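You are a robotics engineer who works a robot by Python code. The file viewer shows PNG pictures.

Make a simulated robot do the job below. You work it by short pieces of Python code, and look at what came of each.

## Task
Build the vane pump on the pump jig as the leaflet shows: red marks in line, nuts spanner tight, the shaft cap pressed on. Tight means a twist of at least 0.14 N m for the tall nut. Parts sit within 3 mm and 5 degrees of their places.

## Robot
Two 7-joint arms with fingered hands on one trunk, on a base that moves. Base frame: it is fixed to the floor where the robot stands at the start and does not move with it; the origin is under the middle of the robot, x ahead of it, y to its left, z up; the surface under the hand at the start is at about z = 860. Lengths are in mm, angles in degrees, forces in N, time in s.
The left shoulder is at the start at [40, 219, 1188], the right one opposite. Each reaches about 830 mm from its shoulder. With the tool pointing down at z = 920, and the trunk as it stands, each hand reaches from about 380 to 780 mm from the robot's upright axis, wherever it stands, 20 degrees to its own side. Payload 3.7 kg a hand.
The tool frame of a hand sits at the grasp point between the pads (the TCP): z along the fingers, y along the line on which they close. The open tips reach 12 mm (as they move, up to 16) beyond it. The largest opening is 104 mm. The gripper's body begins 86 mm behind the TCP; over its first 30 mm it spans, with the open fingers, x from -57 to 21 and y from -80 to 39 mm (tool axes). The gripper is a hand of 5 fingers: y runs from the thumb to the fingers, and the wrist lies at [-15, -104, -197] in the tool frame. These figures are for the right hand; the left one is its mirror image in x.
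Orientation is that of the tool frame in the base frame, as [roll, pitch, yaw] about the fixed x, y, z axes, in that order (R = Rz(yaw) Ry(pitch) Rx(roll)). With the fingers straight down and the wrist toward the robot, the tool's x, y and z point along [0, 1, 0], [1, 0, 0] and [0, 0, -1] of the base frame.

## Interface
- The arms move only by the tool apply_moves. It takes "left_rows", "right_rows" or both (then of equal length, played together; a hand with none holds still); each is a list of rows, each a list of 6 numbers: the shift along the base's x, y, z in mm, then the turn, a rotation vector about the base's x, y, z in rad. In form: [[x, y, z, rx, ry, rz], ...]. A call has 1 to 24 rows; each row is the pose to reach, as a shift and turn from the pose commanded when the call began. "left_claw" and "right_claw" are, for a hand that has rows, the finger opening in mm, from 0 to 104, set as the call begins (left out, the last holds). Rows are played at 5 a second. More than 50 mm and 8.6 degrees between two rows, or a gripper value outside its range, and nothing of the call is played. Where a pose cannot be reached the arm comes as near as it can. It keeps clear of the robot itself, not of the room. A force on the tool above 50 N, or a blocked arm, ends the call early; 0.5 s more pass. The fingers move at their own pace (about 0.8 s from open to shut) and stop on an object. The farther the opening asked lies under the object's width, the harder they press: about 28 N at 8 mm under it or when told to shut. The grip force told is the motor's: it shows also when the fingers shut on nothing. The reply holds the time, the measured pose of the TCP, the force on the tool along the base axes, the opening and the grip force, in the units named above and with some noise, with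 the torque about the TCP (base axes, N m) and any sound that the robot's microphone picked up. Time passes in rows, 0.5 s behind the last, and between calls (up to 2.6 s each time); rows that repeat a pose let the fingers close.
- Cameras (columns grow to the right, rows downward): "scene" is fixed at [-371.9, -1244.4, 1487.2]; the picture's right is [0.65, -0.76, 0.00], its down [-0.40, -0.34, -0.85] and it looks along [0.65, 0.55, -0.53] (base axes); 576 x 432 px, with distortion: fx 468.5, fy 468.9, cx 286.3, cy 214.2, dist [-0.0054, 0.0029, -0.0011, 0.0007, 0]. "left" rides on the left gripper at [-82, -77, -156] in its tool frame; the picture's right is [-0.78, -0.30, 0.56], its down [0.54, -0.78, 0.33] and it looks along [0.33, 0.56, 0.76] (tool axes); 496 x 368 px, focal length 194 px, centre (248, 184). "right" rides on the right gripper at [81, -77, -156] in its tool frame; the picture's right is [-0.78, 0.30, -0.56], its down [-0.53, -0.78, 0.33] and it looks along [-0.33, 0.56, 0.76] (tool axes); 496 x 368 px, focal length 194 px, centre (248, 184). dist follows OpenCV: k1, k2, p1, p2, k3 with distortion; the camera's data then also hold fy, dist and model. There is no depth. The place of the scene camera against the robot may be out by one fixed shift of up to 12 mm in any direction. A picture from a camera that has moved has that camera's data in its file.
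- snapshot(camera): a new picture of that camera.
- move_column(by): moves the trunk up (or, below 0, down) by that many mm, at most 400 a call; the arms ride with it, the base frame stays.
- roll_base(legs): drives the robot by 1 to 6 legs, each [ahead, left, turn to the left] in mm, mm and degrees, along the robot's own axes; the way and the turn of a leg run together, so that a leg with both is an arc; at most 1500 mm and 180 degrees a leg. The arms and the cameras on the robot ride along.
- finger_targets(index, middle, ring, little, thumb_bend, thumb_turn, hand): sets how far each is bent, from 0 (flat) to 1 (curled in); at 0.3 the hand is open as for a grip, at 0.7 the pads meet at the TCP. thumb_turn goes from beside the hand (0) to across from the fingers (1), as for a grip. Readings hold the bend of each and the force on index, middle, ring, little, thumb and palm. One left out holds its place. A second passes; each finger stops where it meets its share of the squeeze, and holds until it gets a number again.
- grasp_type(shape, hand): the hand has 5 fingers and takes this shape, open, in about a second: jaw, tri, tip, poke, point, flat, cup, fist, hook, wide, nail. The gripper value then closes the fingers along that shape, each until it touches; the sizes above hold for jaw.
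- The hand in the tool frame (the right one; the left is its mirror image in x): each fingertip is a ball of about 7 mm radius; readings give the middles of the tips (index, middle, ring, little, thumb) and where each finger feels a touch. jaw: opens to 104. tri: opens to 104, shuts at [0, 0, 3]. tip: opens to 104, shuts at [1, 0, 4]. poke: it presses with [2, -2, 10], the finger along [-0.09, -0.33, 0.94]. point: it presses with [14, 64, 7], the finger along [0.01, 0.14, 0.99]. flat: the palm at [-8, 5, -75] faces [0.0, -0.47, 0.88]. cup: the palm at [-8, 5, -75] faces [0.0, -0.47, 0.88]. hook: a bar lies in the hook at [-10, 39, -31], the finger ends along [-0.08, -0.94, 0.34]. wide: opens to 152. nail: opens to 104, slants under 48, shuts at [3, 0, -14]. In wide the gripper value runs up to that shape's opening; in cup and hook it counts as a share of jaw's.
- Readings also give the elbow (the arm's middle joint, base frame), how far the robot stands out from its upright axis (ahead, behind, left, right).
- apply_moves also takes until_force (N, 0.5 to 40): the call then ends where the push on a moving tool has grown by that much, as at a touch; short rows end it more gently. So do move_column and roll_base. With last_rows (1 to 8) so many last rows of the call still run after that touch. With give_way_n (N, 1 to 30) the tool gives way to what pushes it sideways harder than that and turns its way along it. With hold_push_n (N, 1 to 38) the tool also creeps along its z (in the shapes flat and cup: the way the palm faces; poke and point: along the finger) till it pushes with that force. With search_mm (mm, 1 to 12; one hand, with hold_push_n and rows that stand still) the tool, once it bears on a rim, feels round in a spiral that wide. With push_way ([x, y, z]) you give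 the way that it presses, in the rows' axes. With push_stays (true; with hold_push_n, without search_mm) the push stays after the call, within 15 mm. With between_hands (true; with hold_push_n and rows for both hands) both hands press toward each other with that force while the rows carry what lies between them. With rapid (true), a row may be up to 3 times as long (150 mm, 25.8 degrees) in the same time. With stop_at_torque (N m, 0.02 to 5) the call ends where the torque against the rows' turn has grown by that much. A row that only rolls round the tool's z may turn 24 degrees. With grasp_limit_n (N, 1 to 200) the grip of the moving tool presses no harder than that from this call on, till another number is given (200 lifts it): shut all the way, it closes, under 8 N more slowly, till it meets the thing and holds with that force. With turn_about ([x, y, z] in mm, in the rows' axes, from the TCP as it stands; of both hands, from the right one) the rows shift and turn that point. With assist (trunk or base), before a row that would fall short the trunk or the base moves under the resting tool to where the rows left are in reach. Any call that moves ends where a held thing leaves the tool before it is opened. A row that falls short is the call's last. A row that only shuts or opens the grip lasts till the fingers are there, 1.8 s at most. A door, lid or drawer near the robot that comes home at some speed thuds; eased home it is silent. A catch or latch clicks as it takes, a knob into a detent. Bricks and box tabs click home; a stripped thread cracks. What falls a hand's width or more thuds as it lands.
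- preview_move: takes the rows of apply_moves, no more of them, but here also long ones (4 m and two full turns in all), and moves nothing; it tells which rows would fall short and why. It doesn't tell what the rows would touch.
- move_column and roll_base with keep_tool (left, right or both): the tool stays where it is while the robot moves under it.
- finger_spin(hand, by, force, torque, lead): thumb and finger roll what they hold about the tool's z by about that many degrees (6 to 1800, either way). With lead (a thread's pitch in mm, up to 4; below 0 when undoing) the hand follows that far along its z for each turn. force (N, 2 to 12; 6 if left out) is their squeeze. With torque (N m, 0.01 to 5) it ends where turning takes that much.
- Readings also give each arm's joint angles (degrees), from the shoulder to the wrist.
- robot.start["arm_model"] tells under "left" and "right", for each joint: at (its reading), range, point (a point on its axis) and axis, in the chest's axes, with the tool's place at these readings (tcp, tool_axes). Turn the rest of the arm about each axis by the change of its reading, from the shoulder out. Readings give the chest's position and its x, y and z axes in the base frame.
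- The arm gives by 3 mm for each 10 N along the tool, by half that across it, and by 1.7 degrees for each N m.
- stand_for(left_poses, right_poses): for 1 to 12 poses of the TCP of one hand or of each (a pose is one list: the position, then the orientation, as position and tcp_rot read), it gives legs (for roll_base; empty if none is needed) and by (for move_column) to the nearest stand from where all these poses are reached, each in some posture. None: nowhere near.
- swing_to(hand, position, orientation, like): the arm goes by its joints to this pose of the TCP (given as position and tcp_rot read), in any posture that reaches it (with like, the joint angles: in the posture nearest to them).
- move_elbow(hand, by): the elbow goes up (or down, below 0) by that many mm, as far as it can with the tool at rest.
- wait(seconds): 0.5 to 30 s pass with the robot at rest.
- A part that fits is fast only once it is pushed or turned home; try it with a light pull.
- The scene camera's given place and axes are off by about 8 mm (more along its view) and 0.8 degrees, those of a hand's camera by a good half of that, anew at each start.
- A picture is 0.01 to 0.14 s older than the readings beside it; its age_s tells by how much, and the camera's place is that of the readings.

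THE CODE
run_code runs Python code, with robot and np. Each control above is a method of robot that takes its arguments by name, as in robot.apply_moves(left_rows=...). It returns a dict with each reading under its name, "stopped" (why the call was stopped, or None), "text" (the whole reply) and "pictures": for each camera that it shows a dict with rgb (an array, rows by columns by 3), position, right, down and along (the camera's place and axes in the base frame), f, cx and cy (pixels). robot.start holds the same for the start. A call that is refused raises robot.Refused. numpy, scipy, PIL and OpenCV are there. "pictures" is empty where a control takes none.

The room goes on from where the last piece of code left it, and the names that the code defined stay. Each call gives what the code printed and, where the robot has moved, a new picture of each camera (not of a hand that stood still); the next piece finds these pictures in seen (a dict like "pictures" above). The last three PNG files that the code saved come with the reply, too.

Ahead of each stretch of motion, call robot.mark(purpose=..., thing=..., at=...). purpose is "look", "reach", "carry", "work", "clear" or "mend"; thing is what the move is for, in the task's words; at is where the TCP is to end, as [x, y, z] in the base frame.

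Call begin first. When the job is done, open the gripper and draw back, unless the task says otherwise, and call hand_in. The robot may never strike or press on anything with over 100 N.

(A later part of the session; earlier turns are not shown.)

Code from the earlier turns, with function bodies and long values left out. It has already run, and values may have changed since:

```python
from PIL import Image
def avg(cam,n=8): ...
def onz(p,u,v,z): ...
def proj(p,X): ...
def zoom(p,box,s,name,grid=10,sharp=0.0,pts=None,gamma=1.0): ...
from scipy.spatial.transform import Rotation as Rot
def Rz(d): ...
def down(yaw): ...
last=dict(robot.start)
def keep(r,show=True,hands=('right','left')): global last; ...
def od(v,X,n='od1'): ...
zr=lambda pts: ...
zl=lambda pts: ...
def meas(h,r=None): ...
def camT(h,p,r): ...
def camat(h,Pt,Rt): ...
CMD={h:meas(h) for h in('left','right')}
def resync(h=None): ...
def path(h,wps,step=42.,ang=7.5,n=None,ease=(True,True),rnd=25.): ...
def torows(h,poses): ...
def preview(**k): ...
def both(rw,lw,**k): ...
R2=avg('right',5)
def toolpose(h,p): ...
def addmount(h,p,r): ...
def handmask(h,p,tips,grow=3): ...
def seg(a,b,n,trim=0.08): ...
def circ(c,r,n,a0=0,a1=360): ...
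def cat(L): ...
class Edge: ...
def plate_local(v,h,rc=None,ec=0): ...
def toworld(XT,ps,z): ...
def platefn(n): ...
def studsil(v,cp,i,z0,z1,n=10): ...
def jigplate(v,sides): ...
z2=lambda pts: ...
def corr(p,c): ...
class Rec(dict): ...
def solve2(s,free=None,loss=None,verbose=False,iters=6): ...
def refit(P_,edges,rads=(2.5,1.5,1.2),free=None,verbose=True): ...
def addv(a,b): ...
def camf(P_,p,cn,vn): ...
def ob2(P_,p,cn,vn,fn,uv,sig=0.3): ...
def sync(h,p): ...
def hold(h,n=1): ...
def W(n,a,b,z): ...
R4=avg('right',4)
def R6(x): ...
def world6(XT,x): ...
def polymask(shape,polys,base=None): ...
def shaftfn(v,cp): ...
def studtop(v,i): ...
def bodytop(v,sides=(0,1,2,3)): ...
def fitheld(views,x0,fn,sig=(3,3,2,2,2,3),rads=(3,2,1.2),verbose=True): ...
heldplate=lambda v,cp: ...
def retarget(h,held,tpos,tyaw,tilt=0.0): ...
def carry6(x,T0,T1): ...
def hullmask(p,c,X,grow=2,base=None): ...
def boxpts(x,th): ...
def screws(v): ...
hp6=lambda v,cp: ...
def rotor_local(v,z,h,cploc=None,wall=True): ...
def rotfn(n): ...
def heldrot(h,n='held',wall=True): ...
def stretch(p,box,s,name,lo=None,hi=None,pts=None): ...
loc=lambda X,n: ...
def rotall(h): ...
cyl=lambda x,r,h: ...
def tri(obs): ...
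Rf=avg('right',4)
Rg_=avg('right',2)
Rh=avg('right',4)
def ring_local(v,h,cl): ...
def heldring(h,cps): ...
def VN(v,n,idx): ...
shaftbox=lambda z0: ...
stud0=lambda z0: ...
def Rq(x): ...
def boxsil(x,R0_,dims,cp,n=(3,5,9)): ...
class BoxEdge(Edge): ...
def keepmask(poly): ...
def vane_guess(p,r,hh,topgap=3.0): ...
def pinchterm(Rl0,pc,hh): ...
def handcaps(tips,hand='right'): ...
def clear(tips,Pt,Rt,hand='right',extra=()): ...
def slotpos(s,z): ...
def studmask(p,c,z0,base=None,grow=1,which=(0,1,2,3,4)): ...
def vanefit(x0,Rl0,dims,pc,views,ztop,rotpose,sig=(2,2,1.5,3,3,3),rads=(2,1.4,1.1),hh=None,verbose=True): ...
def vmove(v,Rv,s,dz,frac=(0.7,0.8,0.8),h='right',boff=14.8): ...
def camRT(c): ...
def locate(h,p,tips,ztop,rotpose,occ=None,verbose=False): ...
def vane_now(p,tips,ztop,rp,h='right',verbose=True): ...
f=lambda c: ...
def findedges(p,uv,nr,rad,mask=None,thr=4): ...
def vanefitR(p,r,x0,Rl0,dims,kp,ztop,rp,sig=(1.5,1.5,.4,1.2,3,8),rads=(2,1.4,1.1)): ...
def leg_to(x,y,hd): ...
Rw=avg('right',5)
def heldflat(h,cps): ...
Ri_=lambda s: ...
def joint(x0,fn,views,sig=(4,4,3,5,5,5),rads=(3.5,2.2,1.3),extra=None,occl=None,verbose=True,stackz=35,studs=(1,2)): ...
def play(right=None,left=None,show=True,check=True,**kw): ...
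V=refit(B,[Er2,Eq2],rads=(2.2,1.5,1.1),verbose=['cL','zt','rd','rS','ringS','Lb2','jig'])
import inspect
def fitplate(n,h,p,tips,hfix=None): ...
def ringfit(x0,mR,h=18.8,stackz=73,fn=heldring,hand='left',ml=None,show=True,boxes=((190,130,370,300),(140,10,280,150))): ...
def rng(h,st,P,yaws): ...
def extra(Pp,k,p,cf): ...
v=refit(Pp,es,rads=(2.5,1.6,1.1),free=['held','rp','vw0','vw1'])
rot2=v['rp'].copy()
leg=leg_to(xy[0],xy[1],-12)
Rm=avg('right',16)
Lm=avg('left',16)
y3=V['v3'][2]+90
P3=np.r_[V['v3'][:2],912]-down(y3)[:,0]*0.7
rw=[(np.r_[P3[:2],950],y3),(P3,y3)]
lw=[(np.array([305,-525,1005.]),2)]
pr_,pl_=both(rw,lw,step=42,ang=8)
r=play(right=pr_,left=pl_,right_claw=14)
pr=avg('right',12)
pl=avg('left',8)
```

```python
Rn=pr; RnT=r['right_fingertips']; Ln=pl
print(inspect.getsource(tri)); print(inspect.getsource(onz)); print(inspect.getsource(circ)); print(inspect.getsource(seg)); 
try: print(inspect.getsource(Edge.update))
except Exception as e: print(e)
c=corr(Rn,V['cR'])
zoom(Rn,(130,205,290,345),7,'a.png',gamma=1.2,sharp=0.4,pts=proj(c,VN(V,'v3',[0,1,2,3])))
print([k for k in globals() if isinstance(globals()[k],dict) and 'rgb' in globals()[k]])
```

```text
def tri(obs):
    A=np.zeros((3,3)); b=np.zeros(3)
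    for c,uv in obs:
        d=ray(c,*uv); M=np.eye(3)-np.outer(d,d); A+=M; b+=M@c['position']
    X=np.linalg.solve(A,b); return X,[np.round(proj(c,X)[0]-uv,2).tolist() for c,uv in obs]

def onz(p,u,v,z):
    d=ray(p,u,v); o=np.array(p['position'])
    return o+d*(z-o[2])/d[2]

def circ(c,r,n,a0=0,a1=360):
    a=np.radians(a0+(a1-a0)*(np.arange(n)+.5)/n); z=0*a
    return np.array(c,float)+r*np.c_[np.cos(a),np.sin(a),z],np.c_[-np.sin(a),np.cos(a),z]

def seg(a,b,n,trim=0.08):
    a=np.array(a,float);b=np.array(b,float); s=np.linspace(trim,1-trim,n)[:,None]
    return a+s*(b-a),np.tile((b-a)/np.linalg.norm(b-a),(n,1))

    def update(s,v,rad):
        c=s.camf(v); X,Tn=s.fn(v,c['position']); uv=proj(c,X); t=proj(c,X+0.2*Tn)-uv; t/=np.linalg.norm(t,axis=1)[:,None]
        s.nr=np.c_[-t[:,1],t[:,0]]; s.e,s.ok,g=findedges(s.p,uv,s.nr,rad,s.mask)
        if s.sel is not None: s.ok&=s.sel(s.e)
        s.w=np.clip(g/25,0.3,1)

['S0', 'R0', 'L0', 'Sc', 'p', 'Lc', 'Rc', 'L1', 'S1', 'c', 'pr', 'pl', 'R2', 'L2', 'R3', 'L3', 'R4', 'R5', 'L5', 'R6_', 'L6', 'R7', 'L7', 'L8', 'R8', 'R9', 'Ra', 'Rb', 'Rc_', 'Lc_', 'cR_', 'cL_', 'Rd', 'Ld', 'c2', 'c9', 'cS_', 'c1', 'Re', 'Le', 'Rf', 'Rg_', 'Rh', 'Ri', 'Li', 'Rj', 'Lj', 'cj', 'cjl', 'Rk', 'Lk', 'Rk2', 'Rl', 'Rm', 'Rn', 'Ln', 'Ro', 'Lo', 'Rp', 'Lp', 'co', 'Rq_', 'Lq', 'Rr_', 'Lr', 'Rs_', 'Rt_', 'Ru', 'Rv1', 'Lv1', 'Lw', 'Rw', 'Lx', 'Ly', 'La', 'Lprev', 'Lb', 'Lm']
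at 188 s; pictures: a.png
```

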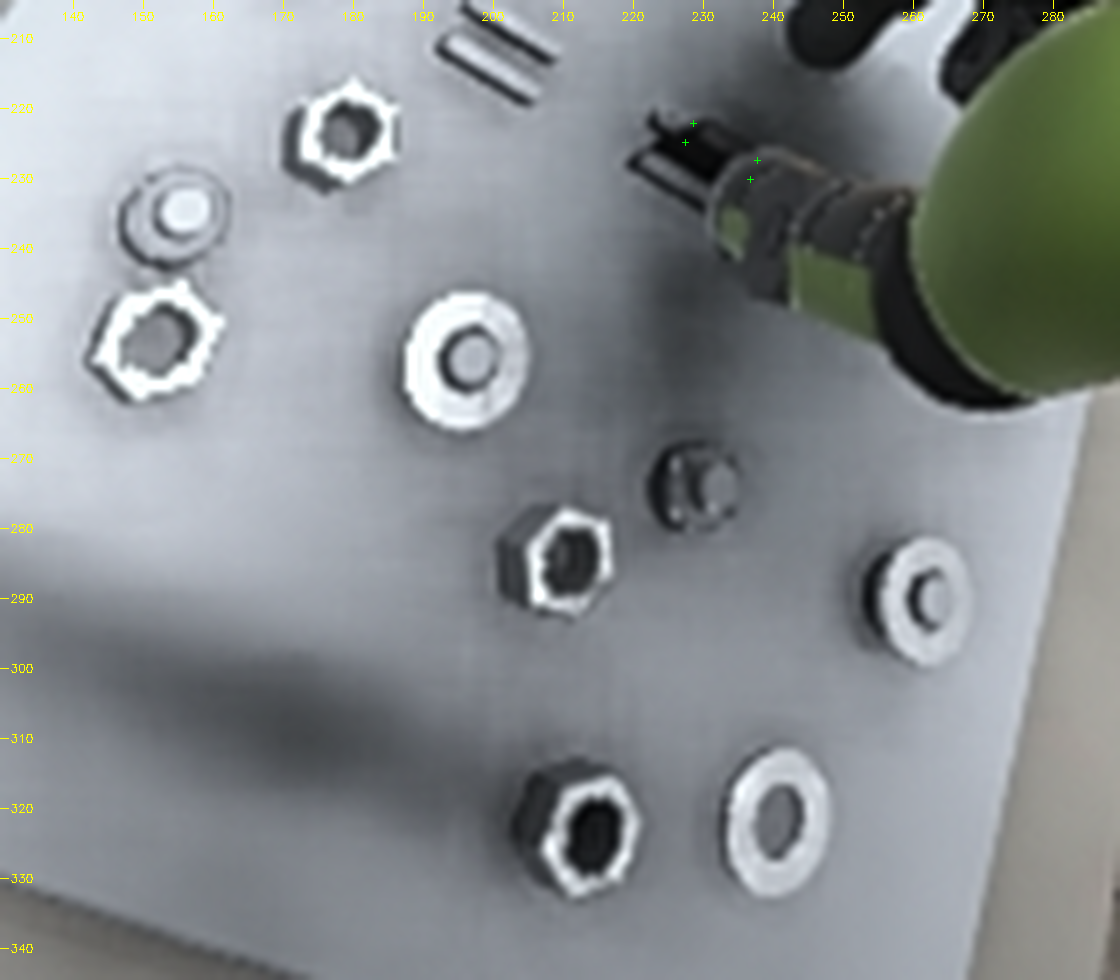

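```python
cRm=corr(Rm,V['cR']); cLm=corr(Lm,V['cL']); cRn=corr(Rn,V['cR'])
obs={'nA':[(cRm,(87,167.5)),(cRn,(152,253.5)),(cLm,(430,257))],'nB':[(cRm,(105.3,189)),(cRn,(179.5,223.3)),(cLm,(430.3,224))],'nC':[(cRm,(26.5,202)),(cRn,(211,284.5))],
'wa':[(cRm,(66.5,196)),(cRn,(196.3,256)),(cLm,(478,242.3))],'p1':[(cRm,(101.3,172)),(cRn,(155.5,234.5)),(cLm,(418.6,241.8))],'p2':[(cRm,(22.5,225)),(cRn,(231.5,274))]}
for k,o in obs.items():
    X,e=tri([(c,np.array(u)) for c,u in o]); print(k,np.round(X,1),e)
print('nD',onz(cRn,214,323.5,874),'wb',onz(cRn,262,289.5,872),'wf2',onz(cRn,240.7,322,864),'wf1',onz(cRm,56,319,864))
for nm in ['Rf','Rh','R2','Rw','R4','Rg_']:
    p=globals()[nm]; print(nm,np.round(toolpose('right',p)[0]))
multi_=np.concatenate([np.concatenate([Rf['rgb'],Rh['rgb']],1),np.concatenate([R2['rgb'],Rw['rgb']],1),np.concatenate([R4['rgb'],Rg_['rgb']],1)],0); Image.fromarray(multi_).save('a.png')
```

```text
nA [ 126.9 -868.8  870.2] [[-1.42, -0.32], [-2.57, 1.12], [0.01, -2.76]]
nB [ 159.3 -882.9  872.8] [[-1.19, -0.38], [-2.13, 0.97], [0.19, -2.69]]
nC [ 112.9 -931.6  875.6] [[-0.72, -0.01], [-0.18, -0.51]]
wa [ 133.7 -909.5  872.2] [[-1.16, -0.36], [-1.75, 0.95], [0.16, -2.54]]
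p1 [ 143.  -865.6  872.2] [[-0.81, -0.3], [-2.21, 1.13], [0.29, -2.32]]
p2 [ 125.8 -952.   876.4] [[-0.54, 0.02], [-0.14, -0.33]]
nD [  81.53 -944.28  874.  ] wb [ 117.05 -997.94  872.  ] wf2 [  83.49 -980.33  864.  ] wf1 [  202.15 -1016.02   864.  ]
Rf [ 426. -954.  922.]
Rh [ 426. -955.  914.]
R2 [ 228. -930.  936.]
Rw [ 235. -865. 1006.]
R4 [ 229. -933.  926.]
Rg_ [ 429. -949.  878.]
at 188 s; pictures: a.png
```

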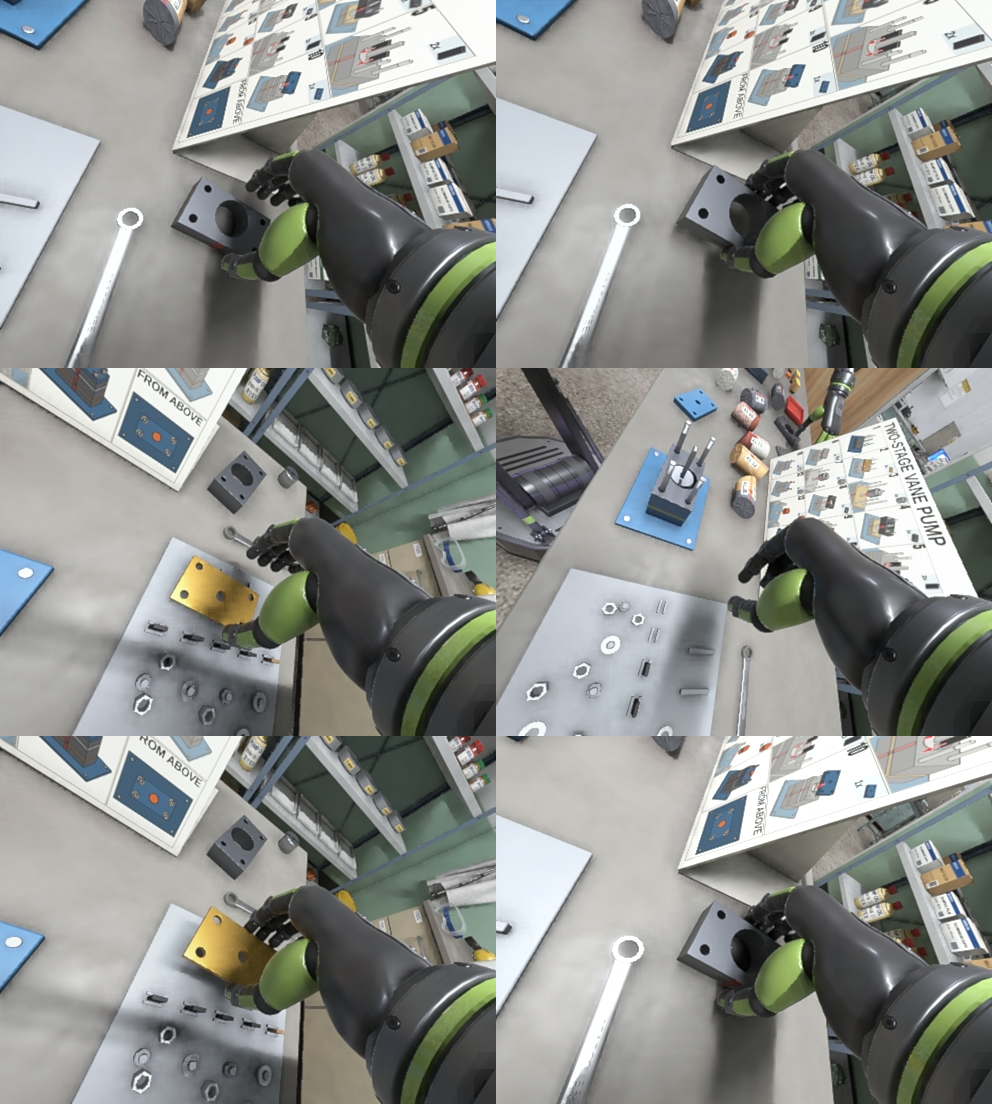

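```python
sync('right',Rn)
R3_=down(y3); pk=np.r_[V['v3'][:2],883.9]-R3_[:,0]*0.7
print(pk-CMD['right'][0])
ps=[(np.r_[pk[:2],906],R3_),(np.r_[pk[:2],894],R3_),(np.r_[pk[:2],886.5],R3_),(pk,R3_)]
r=play(right=ps)
pr=avg('right',12); print(toolpose('right',pr)[0], r['right_fingertips'])
c=corr(pr,V['cR'])
zoom(pr,(205,190,275,260),14,'a.png',gamma=0.7,sharp=0.4,pts=proj(c,VN(V,'v3',[0,1,2,3])))
```

```text
sync right [ 173.49 -937.22  913.75] [-179.94   -0.25   80.04]
[ -1.14  -2.31 -29.85]
t 188.7 stopped: None
  right [171.5, -937.6, 884.3] [179.8, 0.2, 79.6] F [-0.4, 0.4, 0.3] T [0.0, 0.01, -0.01] w 13.3 g 0.0 ff [0.0, 0.0, 0.1, 0.1, 0.0, 0.0]
  >> right joints allow a turn about the tool's z of: [130.0, -200.0]
[ 171.79 -938.58  884.27] [[1.3, 15.5, 4.1], [-9.3, -3.9, -47.4], [-24.6, -6.6, -54.5], [-36.9, -7.7, -61.7], [0.1, -15.0, 2.8]]
at 189 s; pictures: scene, right, a.png
```

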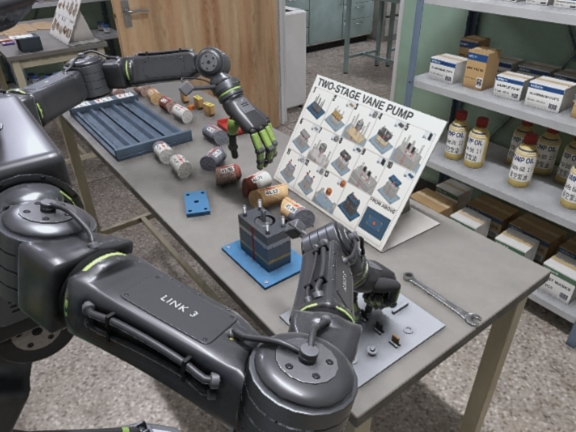

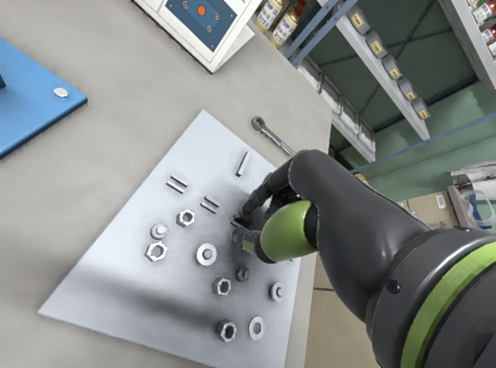

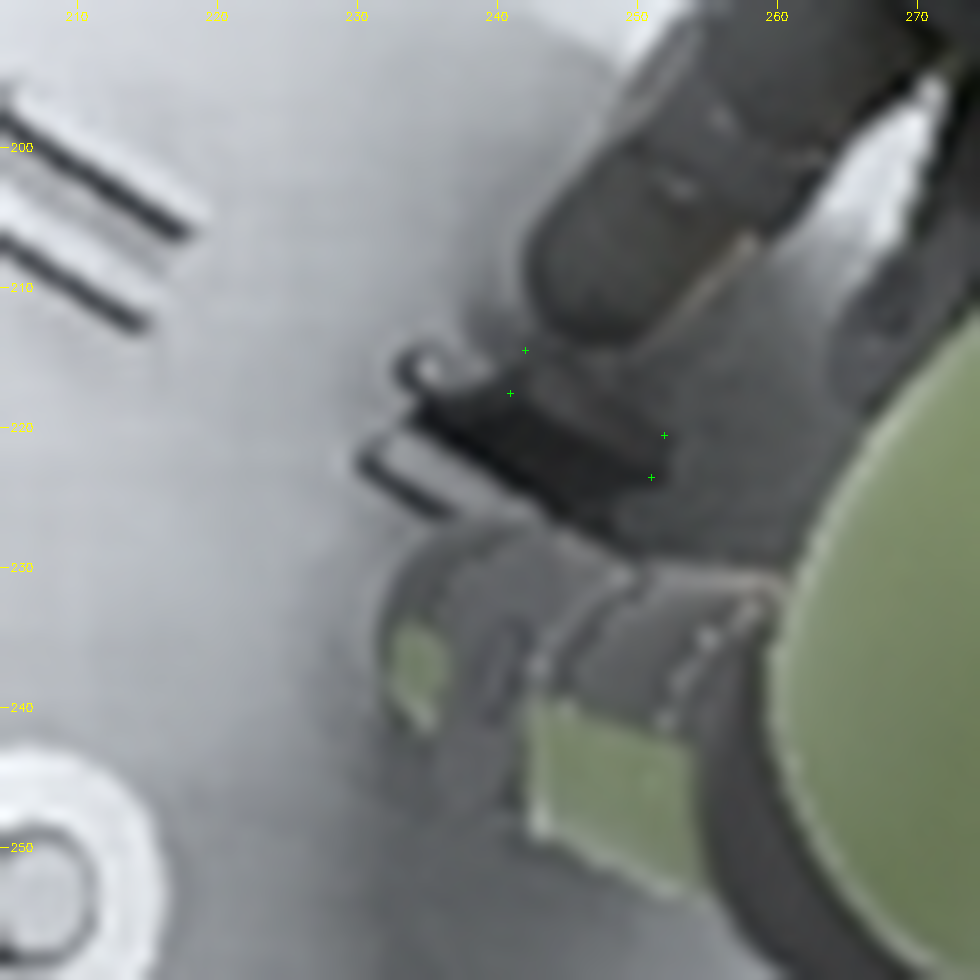

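```python
Ro=pr
Pt,Rt=CMD['right']; Pq=Pt+Rt@np.array([-0.8,0.5,0])
r=play(right=[(Pq,Rt)]*4,right_claw=0,grasp_limit_n=6)
print(r['right_fingertips'],r.get('right_touch'))
pr=avg('right',12); c=corr(pr,V['cR'])
zoom(pr,(205,190,275,260),14,'a.png',gamma=0.6,sharp=0.4,pts=proj(c,VN(V,'v3',[0,1,2,3])))
```

```text
t 190.6 stopped: None
  right [172.8, -939.1, 883.6] [179.8, 0.2, 79.6] F [-0.3, -0.3, 0.0] T [0.03, 0.01, -0.01] w 0.2 g 6.0 ff [5.8, 0.1, 0.0, 0.0, 5.9, 0.0]
  >> right joints allow a turn about the tool's z of: [130.0, -200.0]
[[1.7, 8.5, 4.2], [-8.6, -4.4, -56.4], [-24.6, -6.9, -63.7], [-35.9, -7.0, -68.9], [0.2, -5.3, 3.3]] [[0.7, 2.3, 4.0], None, None, None, [0.3, -0.9, 2.7]]
at 191 s; pictures: scene, right, a.png
```

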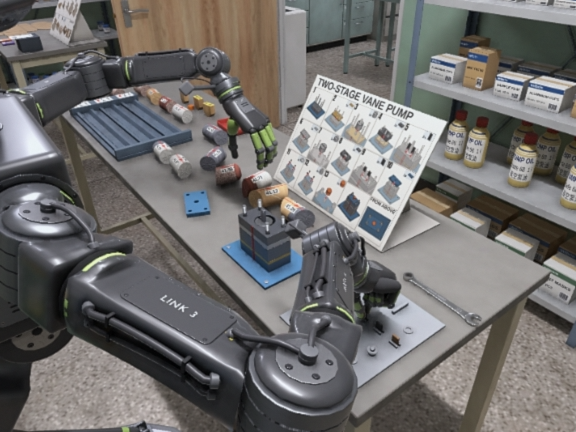

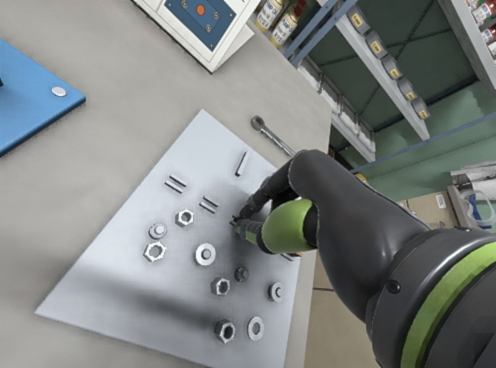

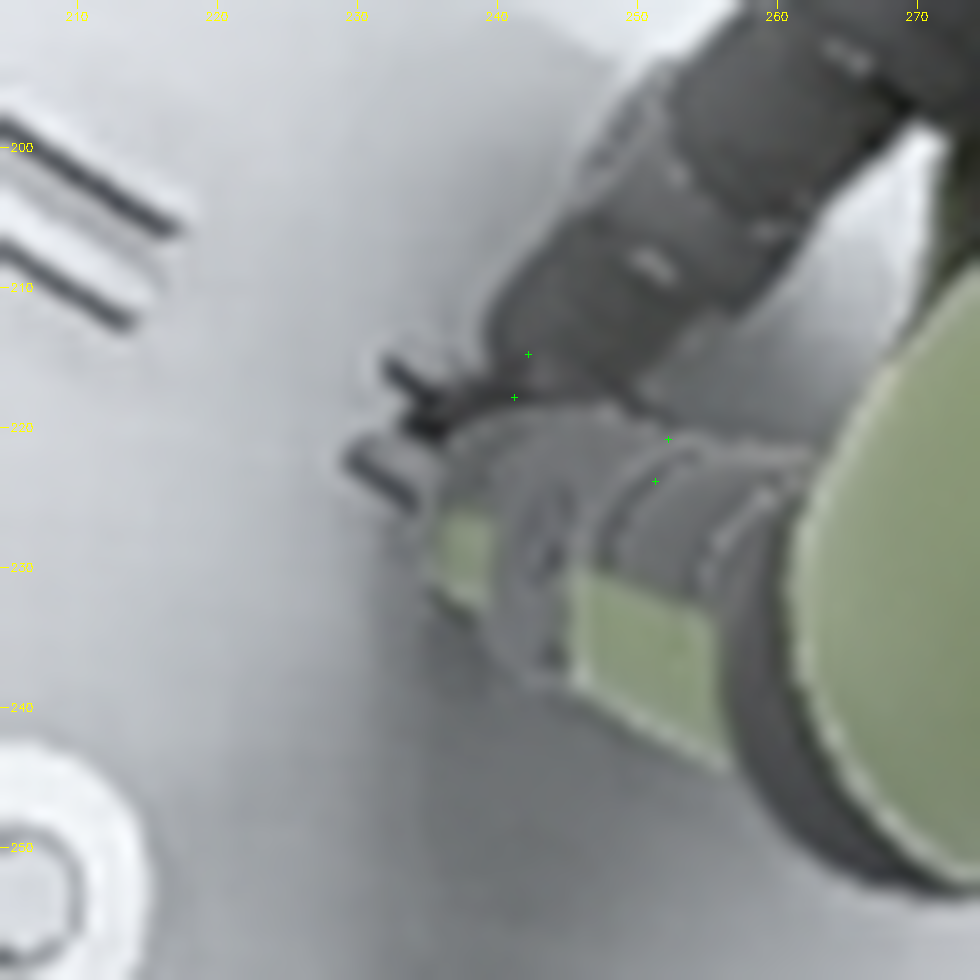

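```python
Pt,Rt=CMD['right']
SY2=rot2[5]; ys=SY2+90; Rs_t=down(ys)
def slot2(s,z,off=14.75): return np.r_[rot2[:2],z]+Rz(SY2)@np.array([0,s*off,0])
tg=slot2(1,992,16.5)-Rs_t@np.array([0.3,0.7,0])
wps=[(np.r_[Pt[:2],915],None),(np.array([184,-790,1012.]),ys),(np.r_[tg[:2],1016],ys),(tg,ys)]
ps=[(Pt+[0,0,3],Rt)]+path('right',wps,step=40,rnd=12)
for p_,R_ in ps: print(np.round(p_),end=' ')
robot.mark(purpose='carry',thing='short vane',at=[float(tg[0]),float(tg[1]),966.])
r=play(right=ps)
print(r['right_fingertips'],r.get('right_touch'))
pr=avg('right',12); pl=avg('left',12)
zoom(pr,(190,170,290,270),10,'a.png',gamma=0.6,sharp=0.4); zoom(pl,(260,40,350,130),11,'b.png',gamma=0.7,sharp=0.4)
```

```text
[ 173. -940.  887.] [ 173. -940.  901.] [ 174. -924.  925.] [ 176. -892.  946.] [ 179. -859.  967.] [ 181. -827.  988.] [ 184. -794. 1009.] [ 187. -756. 1013.] [ 190. -717. 1014.] [ 194. -679. 1015.] [ 195. -661. 1004.] [ 195. -661.  992.] t 194.3 stopped: None
  right [192.9, -660.2, 992.9] [179.9, 0.3, 79.5] F [0.2, -0.3, 0.4] T [0.03, -0.01, -0.04] w 0.2 g 6.2 ff [5.8, 0.0, 0.1, 0.1, 5.7, 0.0]
  >> right joints allow a turn about the tool's z of: [100.0, -230.0]
[[1.7, 8.5, 4.2], [-8.7, -3.0, -58.4], [-25.0, -5.1, -65.6], [-36.7, -6.7, -69.1], [0.2, -5.3, 3.3]] [[1.2, 4.4, 4.1], None, None, None, [1.4, 0.2, 2.9]]
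at 194 s; pictures: scene, right, a.png, b.png
```

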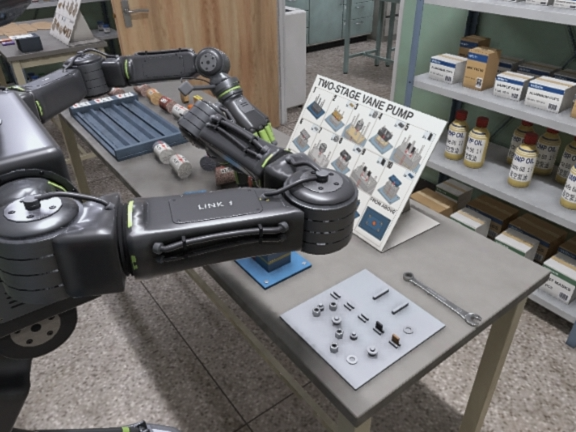

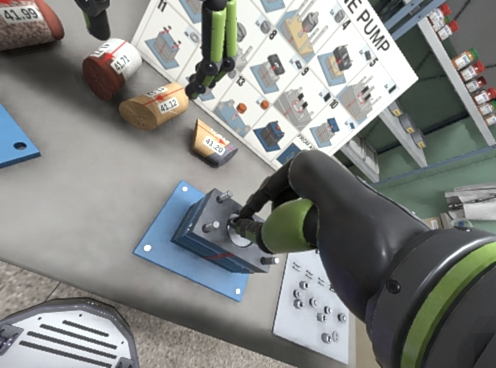

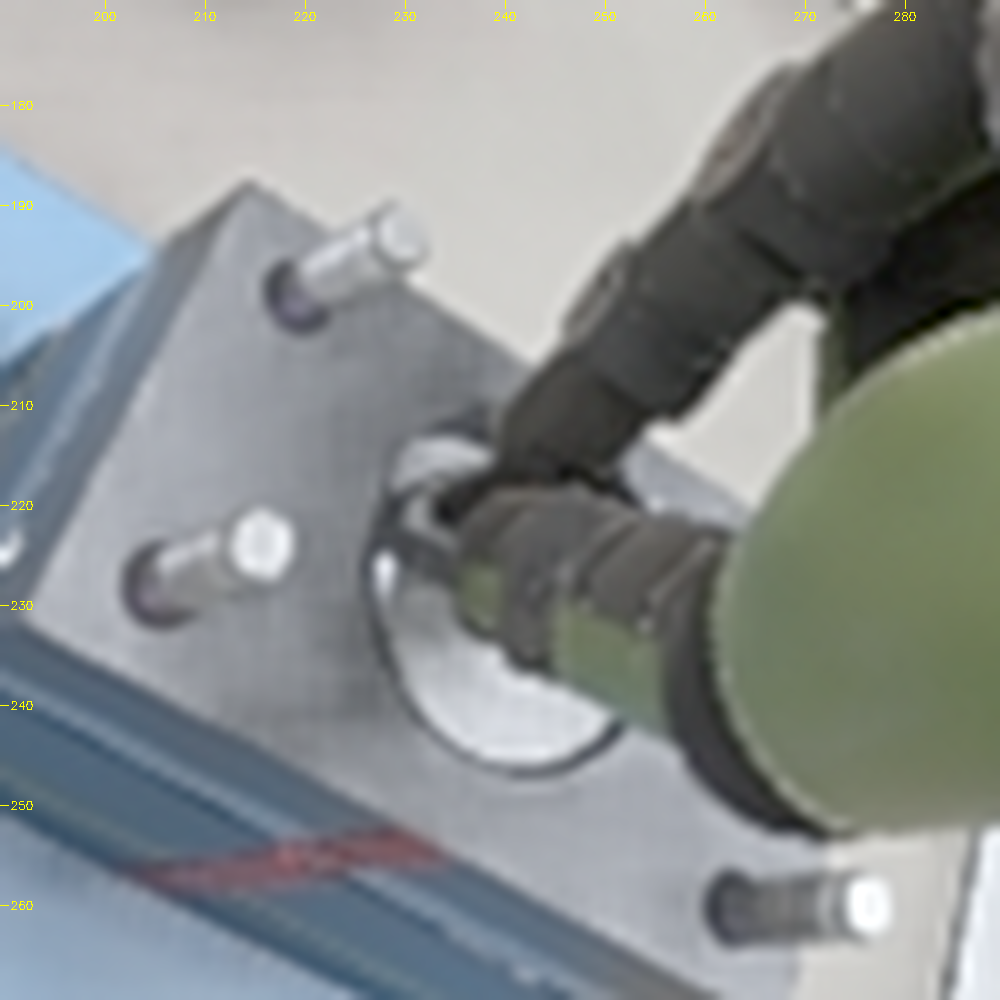

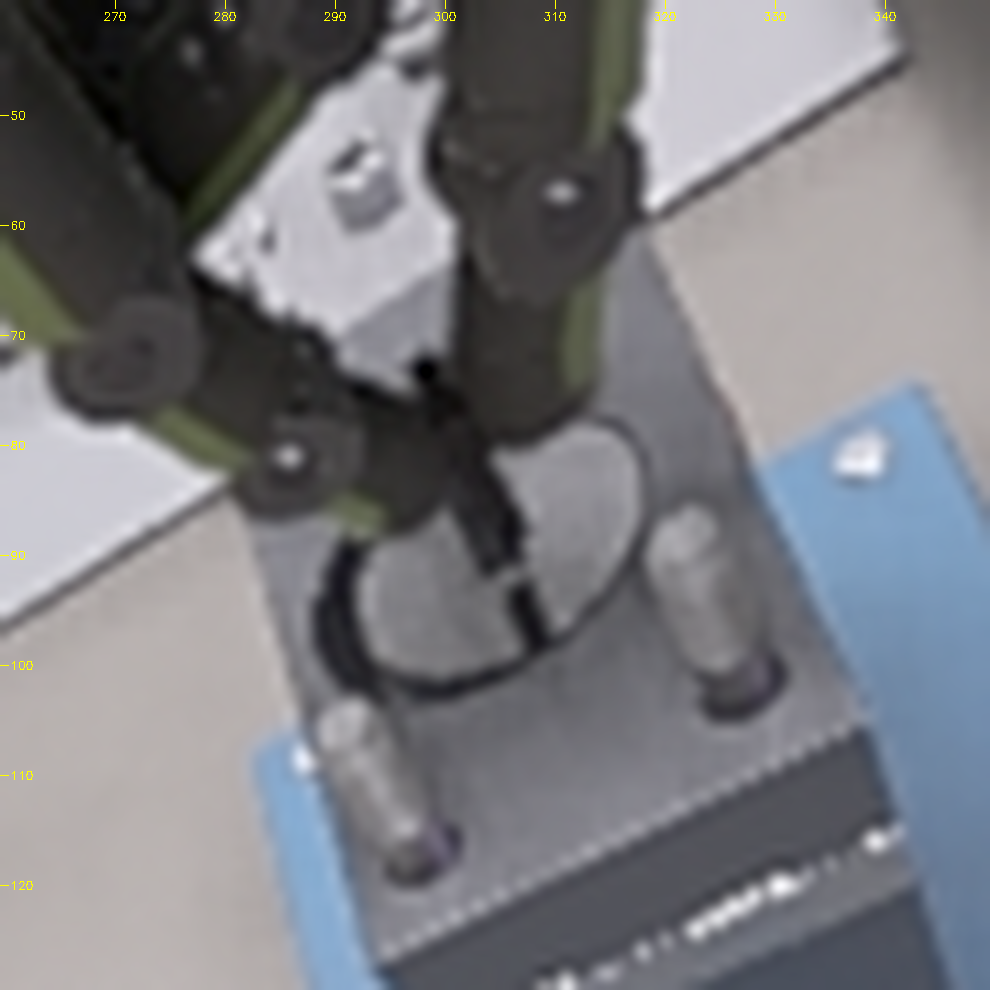

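```python
Rp,Lp=pr,pl; rP=r
VD=(1.65,6.3,18.8); VH=18.8
cR_,vR,esR=locate('right',Rp,r['right_fingertips'],953.5,rot2,verbose=True)
```

```text
(s, p, cf, R0_, dims, mask, sig=0.4)
rp [ 193.1  -677.42  953.81    0.06    0.07  -10.2 ] +- [0.11 0.11 0.22 0.05 0.05 0.47]
vw [ 0.07 -0.03 -0.04 -0.27 -0.95 -0.3  -0.    0.    0.  ] +- [0.08 0.08 0.07 0.32 0.3  0.45 0.   0.   0.  ]
wrms 0.578 93
at 194 s; pictures: none, as the robot has not moved
```

```python
x0,Rl,pc=vane_guess(Rp,rP,18.8,3.8)
print(x0,np.degrees(Rot.from_matrix(Rz(SY2).T@Rl).as_rotvec()))
Rl=Rz(SY2)
Pt,Rt=toolpose('right',Rp); x0=np.r_[Pt+Rt@np.array([0.5,1.6,18.8]),0,0,0]
cL_=corr(Lp,V['cL'])
X,Tn,fl=boxsil(x0,Rl,VD,cR_['position']); stretch(Rp,(222,205,262,240),24,'a.png',lo=5,hi=130,pts=proj(cR_,X[fl]))
X,Tn,fl=boxsil(x0,Rl,VD,cL_['position']); stretch(Lp,(285,65,320,102),26,'b.png',lo=10,hi=90,pts=proj(cL_,X[fl]))
```

```text
[ 192.58 -659.03  973.07    0.      0.      0.  ] [-0.48  3.72  5.93]
at 194 s; pictures: a.png, b.png
```

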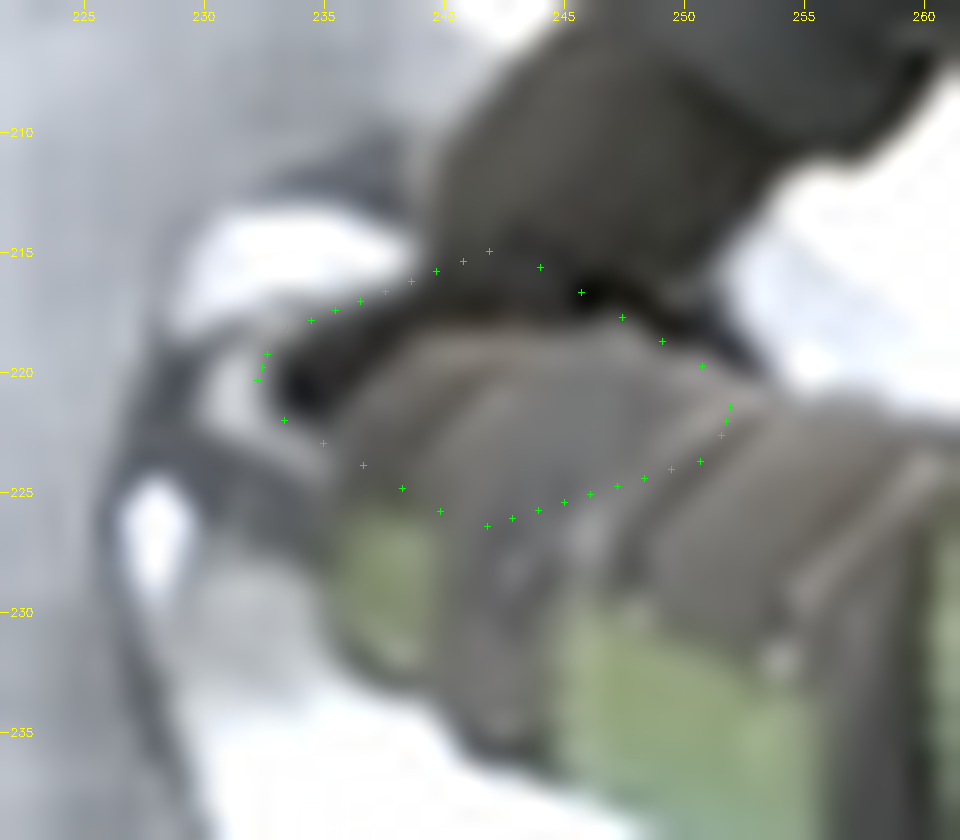

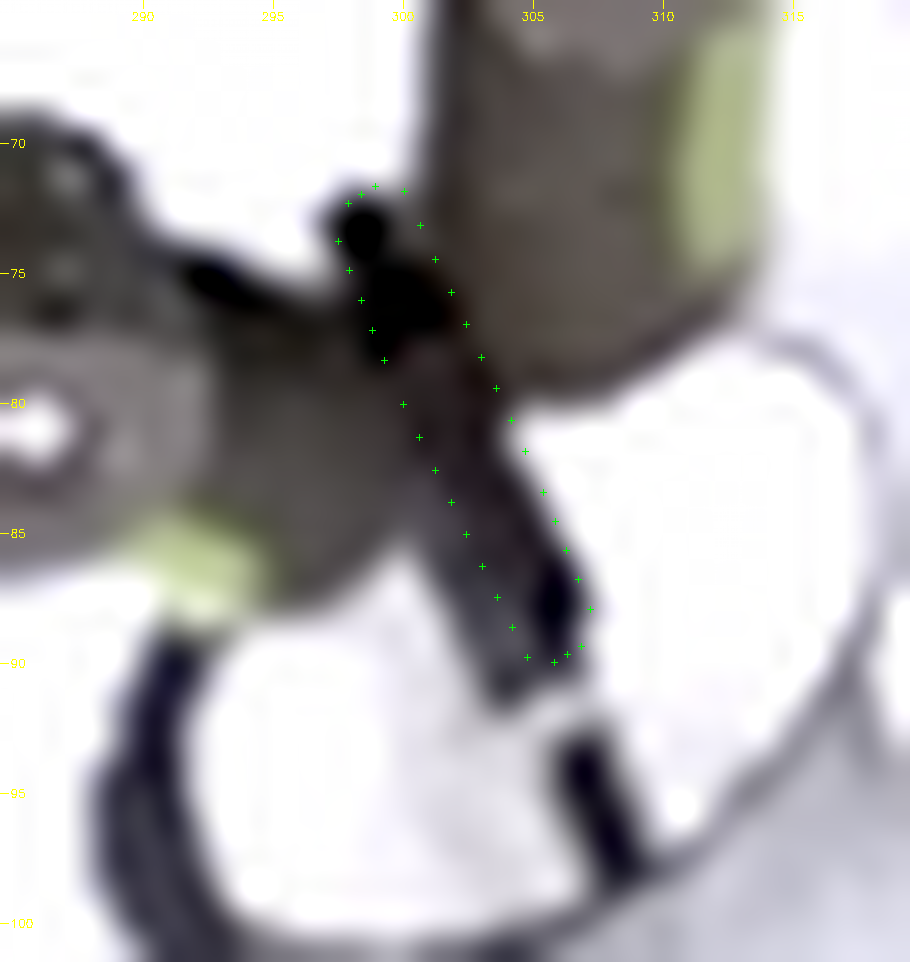

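```python
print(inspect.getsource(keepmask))
kR=[[(230,215.5),(239,214),(239.5,217),(235,221),(234.5,224),(230,224)]]
kL=[[(303.5,80.5),(308,80.5),(309,90),(305.5,90)],[(295.5,70),(300,70),(299.5,72.5),(298.8,75.5),(296,75.5)]]
v,Rv,ev=vanefit(x0,Rl,VD,pc,[('right',Rp,rP['right_fingertips'],kR),('left',Lp,rP['left_fingertips'],kL)],953.5,rot2,sig=(2,2,1,2,3,4))
cR_=corr(Rp,V['cR']+v['vw0']); cL_=corr(Lp,V['cL']+v['vw1'])
X,Tn,fl=boxsil(v['held'],Rl,VD,cR_['position']); stretch(Rp,(222,205,262,240),24,'a.png',lo=5,hi=130,pts=proj(cR_,X[fl]))
X,Tn,fl=boxsil(v['held'],Rl,VD,cL_['position']); stretch(Lp,(285,65,320,102),26,'b.png',lo=10,hi=120,pts=np.r_[proj(cL_,X[fl]),proj(cL_,world6(rotor_local(v,0,0),v['rp'])[0])])
```

```text
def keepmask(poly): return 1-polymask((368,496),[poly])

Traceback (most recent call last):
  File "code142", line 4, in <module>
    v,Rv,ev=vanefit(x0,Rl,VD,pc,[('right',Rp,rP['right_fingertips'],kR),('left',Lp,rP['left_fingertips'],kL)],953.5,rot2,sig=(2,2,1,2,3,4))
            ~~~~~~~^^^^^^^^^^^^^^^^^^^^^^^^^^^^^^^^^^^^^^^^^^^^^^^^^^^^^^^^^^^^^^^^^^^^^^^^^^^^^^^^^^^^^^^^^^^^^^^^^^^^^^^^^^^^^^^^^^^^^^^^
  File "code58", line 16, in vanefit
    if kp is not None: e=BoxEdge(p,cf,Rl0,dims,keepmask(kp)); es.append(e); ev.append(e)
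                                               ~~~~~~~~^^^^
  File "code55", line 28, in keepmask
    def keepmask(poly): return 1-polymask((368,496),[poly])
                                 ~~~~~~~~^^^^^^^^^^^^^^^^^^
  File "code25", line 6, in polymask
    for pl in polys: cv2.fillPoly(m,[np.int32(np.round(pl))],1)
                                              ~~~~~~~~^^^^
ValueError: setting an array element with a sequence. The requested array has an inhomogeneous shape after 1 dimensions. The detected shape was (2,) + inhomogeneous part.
at 194 s; pictures: none, as the robot has not moved
```

```python
def keepmask(poly):
    polys=poly if isinstance(poly[0][0],(tuple,list)) else [poly]
    return 1-polymask((368,496),polys)
v,Rv,ev=vanefit(x0,Rl,VD,pc,[('right',Rp,rP['right_fingertips'],kR),('left',Lp,rP['left_fingertips'],kL)],953.5,rot2,sig=(2,2,1,2,3,4))
cR_=corr(Rp,V['cR']+v['vw0']); cL_=corr(Lp,V['cL']+v['vw1'])
X,Tn,fl=boxsil(v['held'],Rl,VD,cR_['position']); stretch(Rp,(222,205,262,240),24,'a.png',lo=5,hi=130,pts=np.r_[proj(cR_,X[fl]),proj(cR_,world6(rotor_local(v,0,0),v['rp'])[0])])
X,Tn,fl=boxsil(v['held'],Rl,VD,cL_['position']); stretch(Lp,(285,65,320,102),26,'b.png',lo=10,hi=120,pts=np.r_[proj(cL_,X[fl]),proj(cL_,world6(rotor_local(v,0,0),v['rp'])[0])])
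```

```text
held [ 193.38 -659.14  974.35   -0.48    2.65    3.89] +- [0.18 0.35 0.42 1.66 0.91 1.89]
rp [ 193.19 -677.41  953.8     0.06    0.07   -9.68] +- [0.18 0.22 0.34 0.1  0.1  0.88]
vw0 [ 0.1  -0.04 -0.02 -0.21 -0.77 -0.13 -0.    0.    0.  ] +- [0.05 0.06 0.06 0.23 0.22 0.32 0.   0.   0.  ]
vw1 [ 0.02  0.03 -0.05 -0.22  0.11  0.23  0.   -0.    0.  ] +- [0.05 0.05 0.06 0.27 0.28 0.32 0.   0.   0.  ]
wrms 0.584 199
vane bottom in slot frame [-2.89 18.04 20.55] rot [-0.93  2.53  3.15]
at 194 s; pictures: a.png, b.png
```

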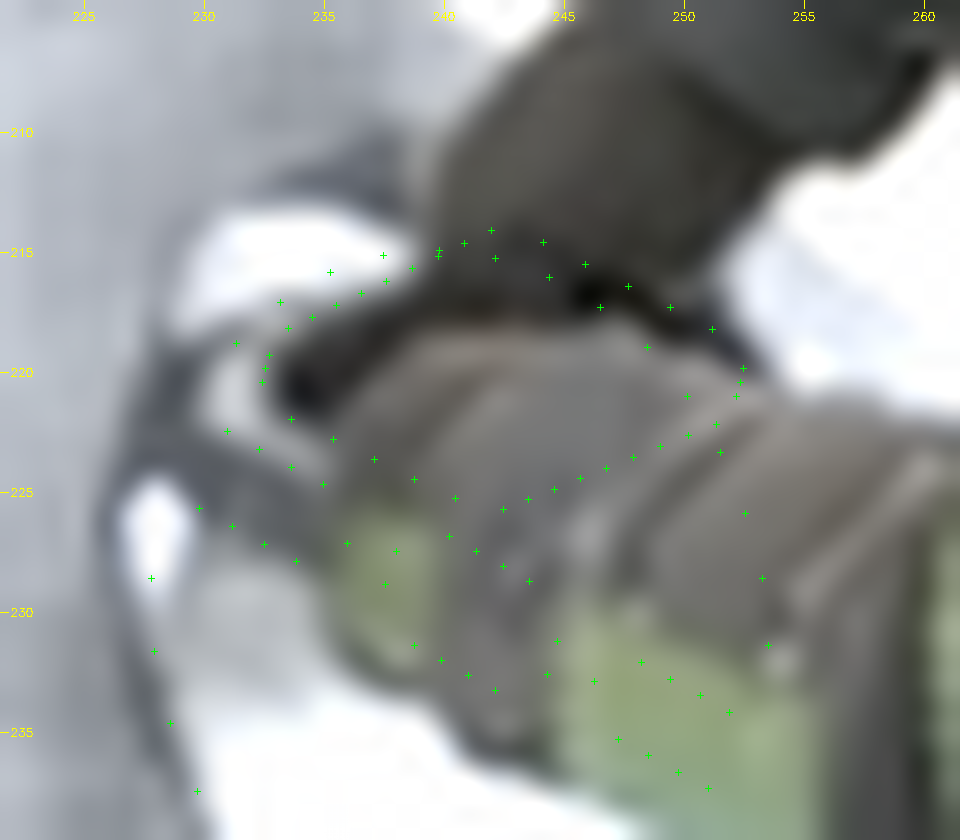

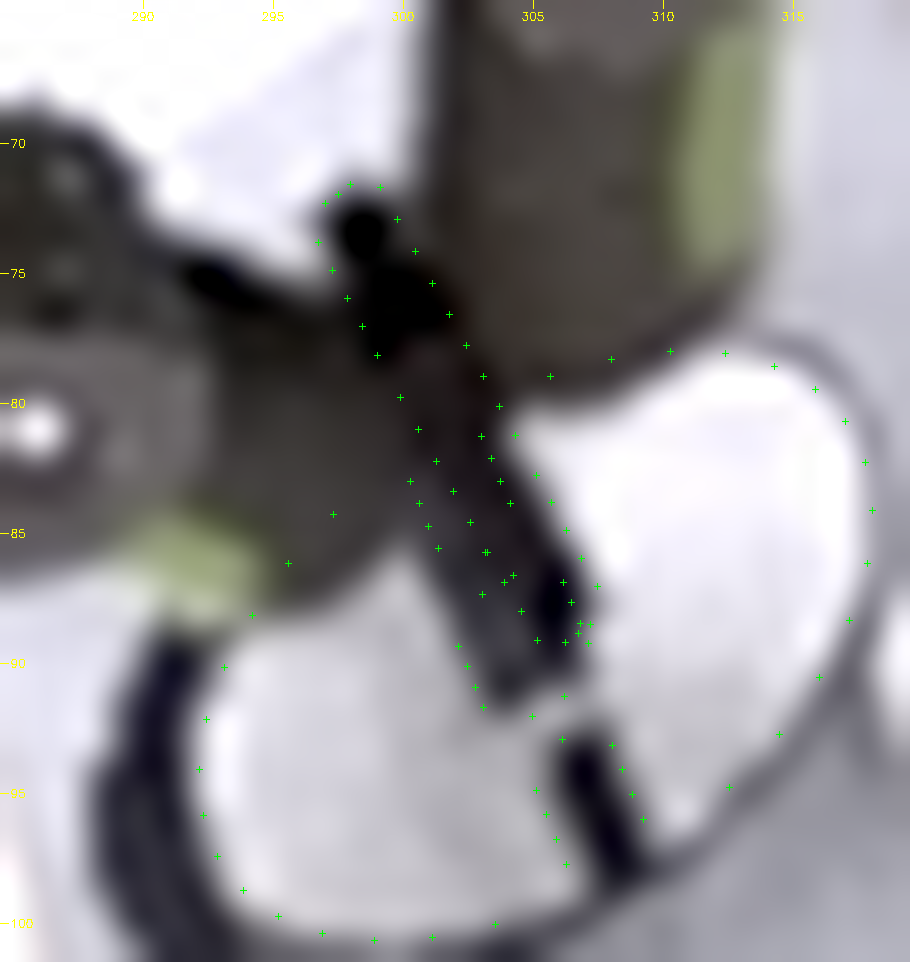

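```python
Pc,Ac=camRT(cR_); vb_cam=Ac.T@(v['held'][:3]-Pc); Rv_cam=Ac.T@Rv
tp,tR=vmove(v,Rv,1,3.0,frac=(0.5,1.0,1.0),boff=15.0)
T0=CMD['right']; print(tp-T0[0])
ps=[(np.r_[tp[:2],T0[0][2]-2],tR),(np.r_[tp[:2],tp[2]+5],tR),(tp,tR)]
r=play(right=ps)
print(r['right_fingertips'],r.get('right_touch'))
pr=avg('right',12); pl=avg('left',12)
v1,Rv1,es,c1=vane_now(pr,r['right_fingertips'],953.5,rot2)
cL_=corr(pl,V['cL']+v['vw1'])
X,Tn,fl=boxsil(v1['held'],Rv1,VD,c1['position']); stretch(pr,(222,205,262,240),24,'a.png',lo=5,hi=130,pts=np.r_[proj(c1,X[fl])])
X,Tn,fl=boxsil(v1['held'],Rv1,VD,cL_['position']); stretch(pl,(285,72,320,109),26,'b.png',lo=10,hi=120,pts=np.r_[proj(cL_,X[fl])])
```

```text
[  1.42  -3.57 -17.49]
t 195.1 stopped: None
  right [194.1, -665.6, 975.1] [177.6, -0.1, 76.5] F [0.3, -0.5, 0.3] T [0.0, 0.02, 0.02] w 0.2 g 5.9 ff [5.8, 0.1, 0.0, 0.1, 5.8, 0.0]
  >> right joints allow a turn about the tool's z of: [90.0, -240.0]
[[1.7, 8.5, 4.2], [-8.7, -3.0, -58.4], [-25.0, -5.1, -65.6], [-36.7, -6.7, -69.1], [0.2, -5.3, 3.3]] [[0.2, 4.2, 4.4], None, None, None, [1.3, 0.4, 3.2]]
rp [ 193.08 -677.45  953.85    0.06    0.07  -10.43] +- [0.12 0.12 0.23 0.05 0.05 0.5 ]
vw [-0.04 -0.11 -0.09 -1.5   0.19 -0.63 -0.    0.   -0.  ] +- [0.07 0.08 0.07 0.29 0.27 0.41 0.   0.   0.  ]
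wrms 0.66 83
vane bottom in slot frame [-0.72 13.4   3.12] rot [-0.49  0.15  0.93]
at 195 s; pictures: scene, right, a.png, b.png
```

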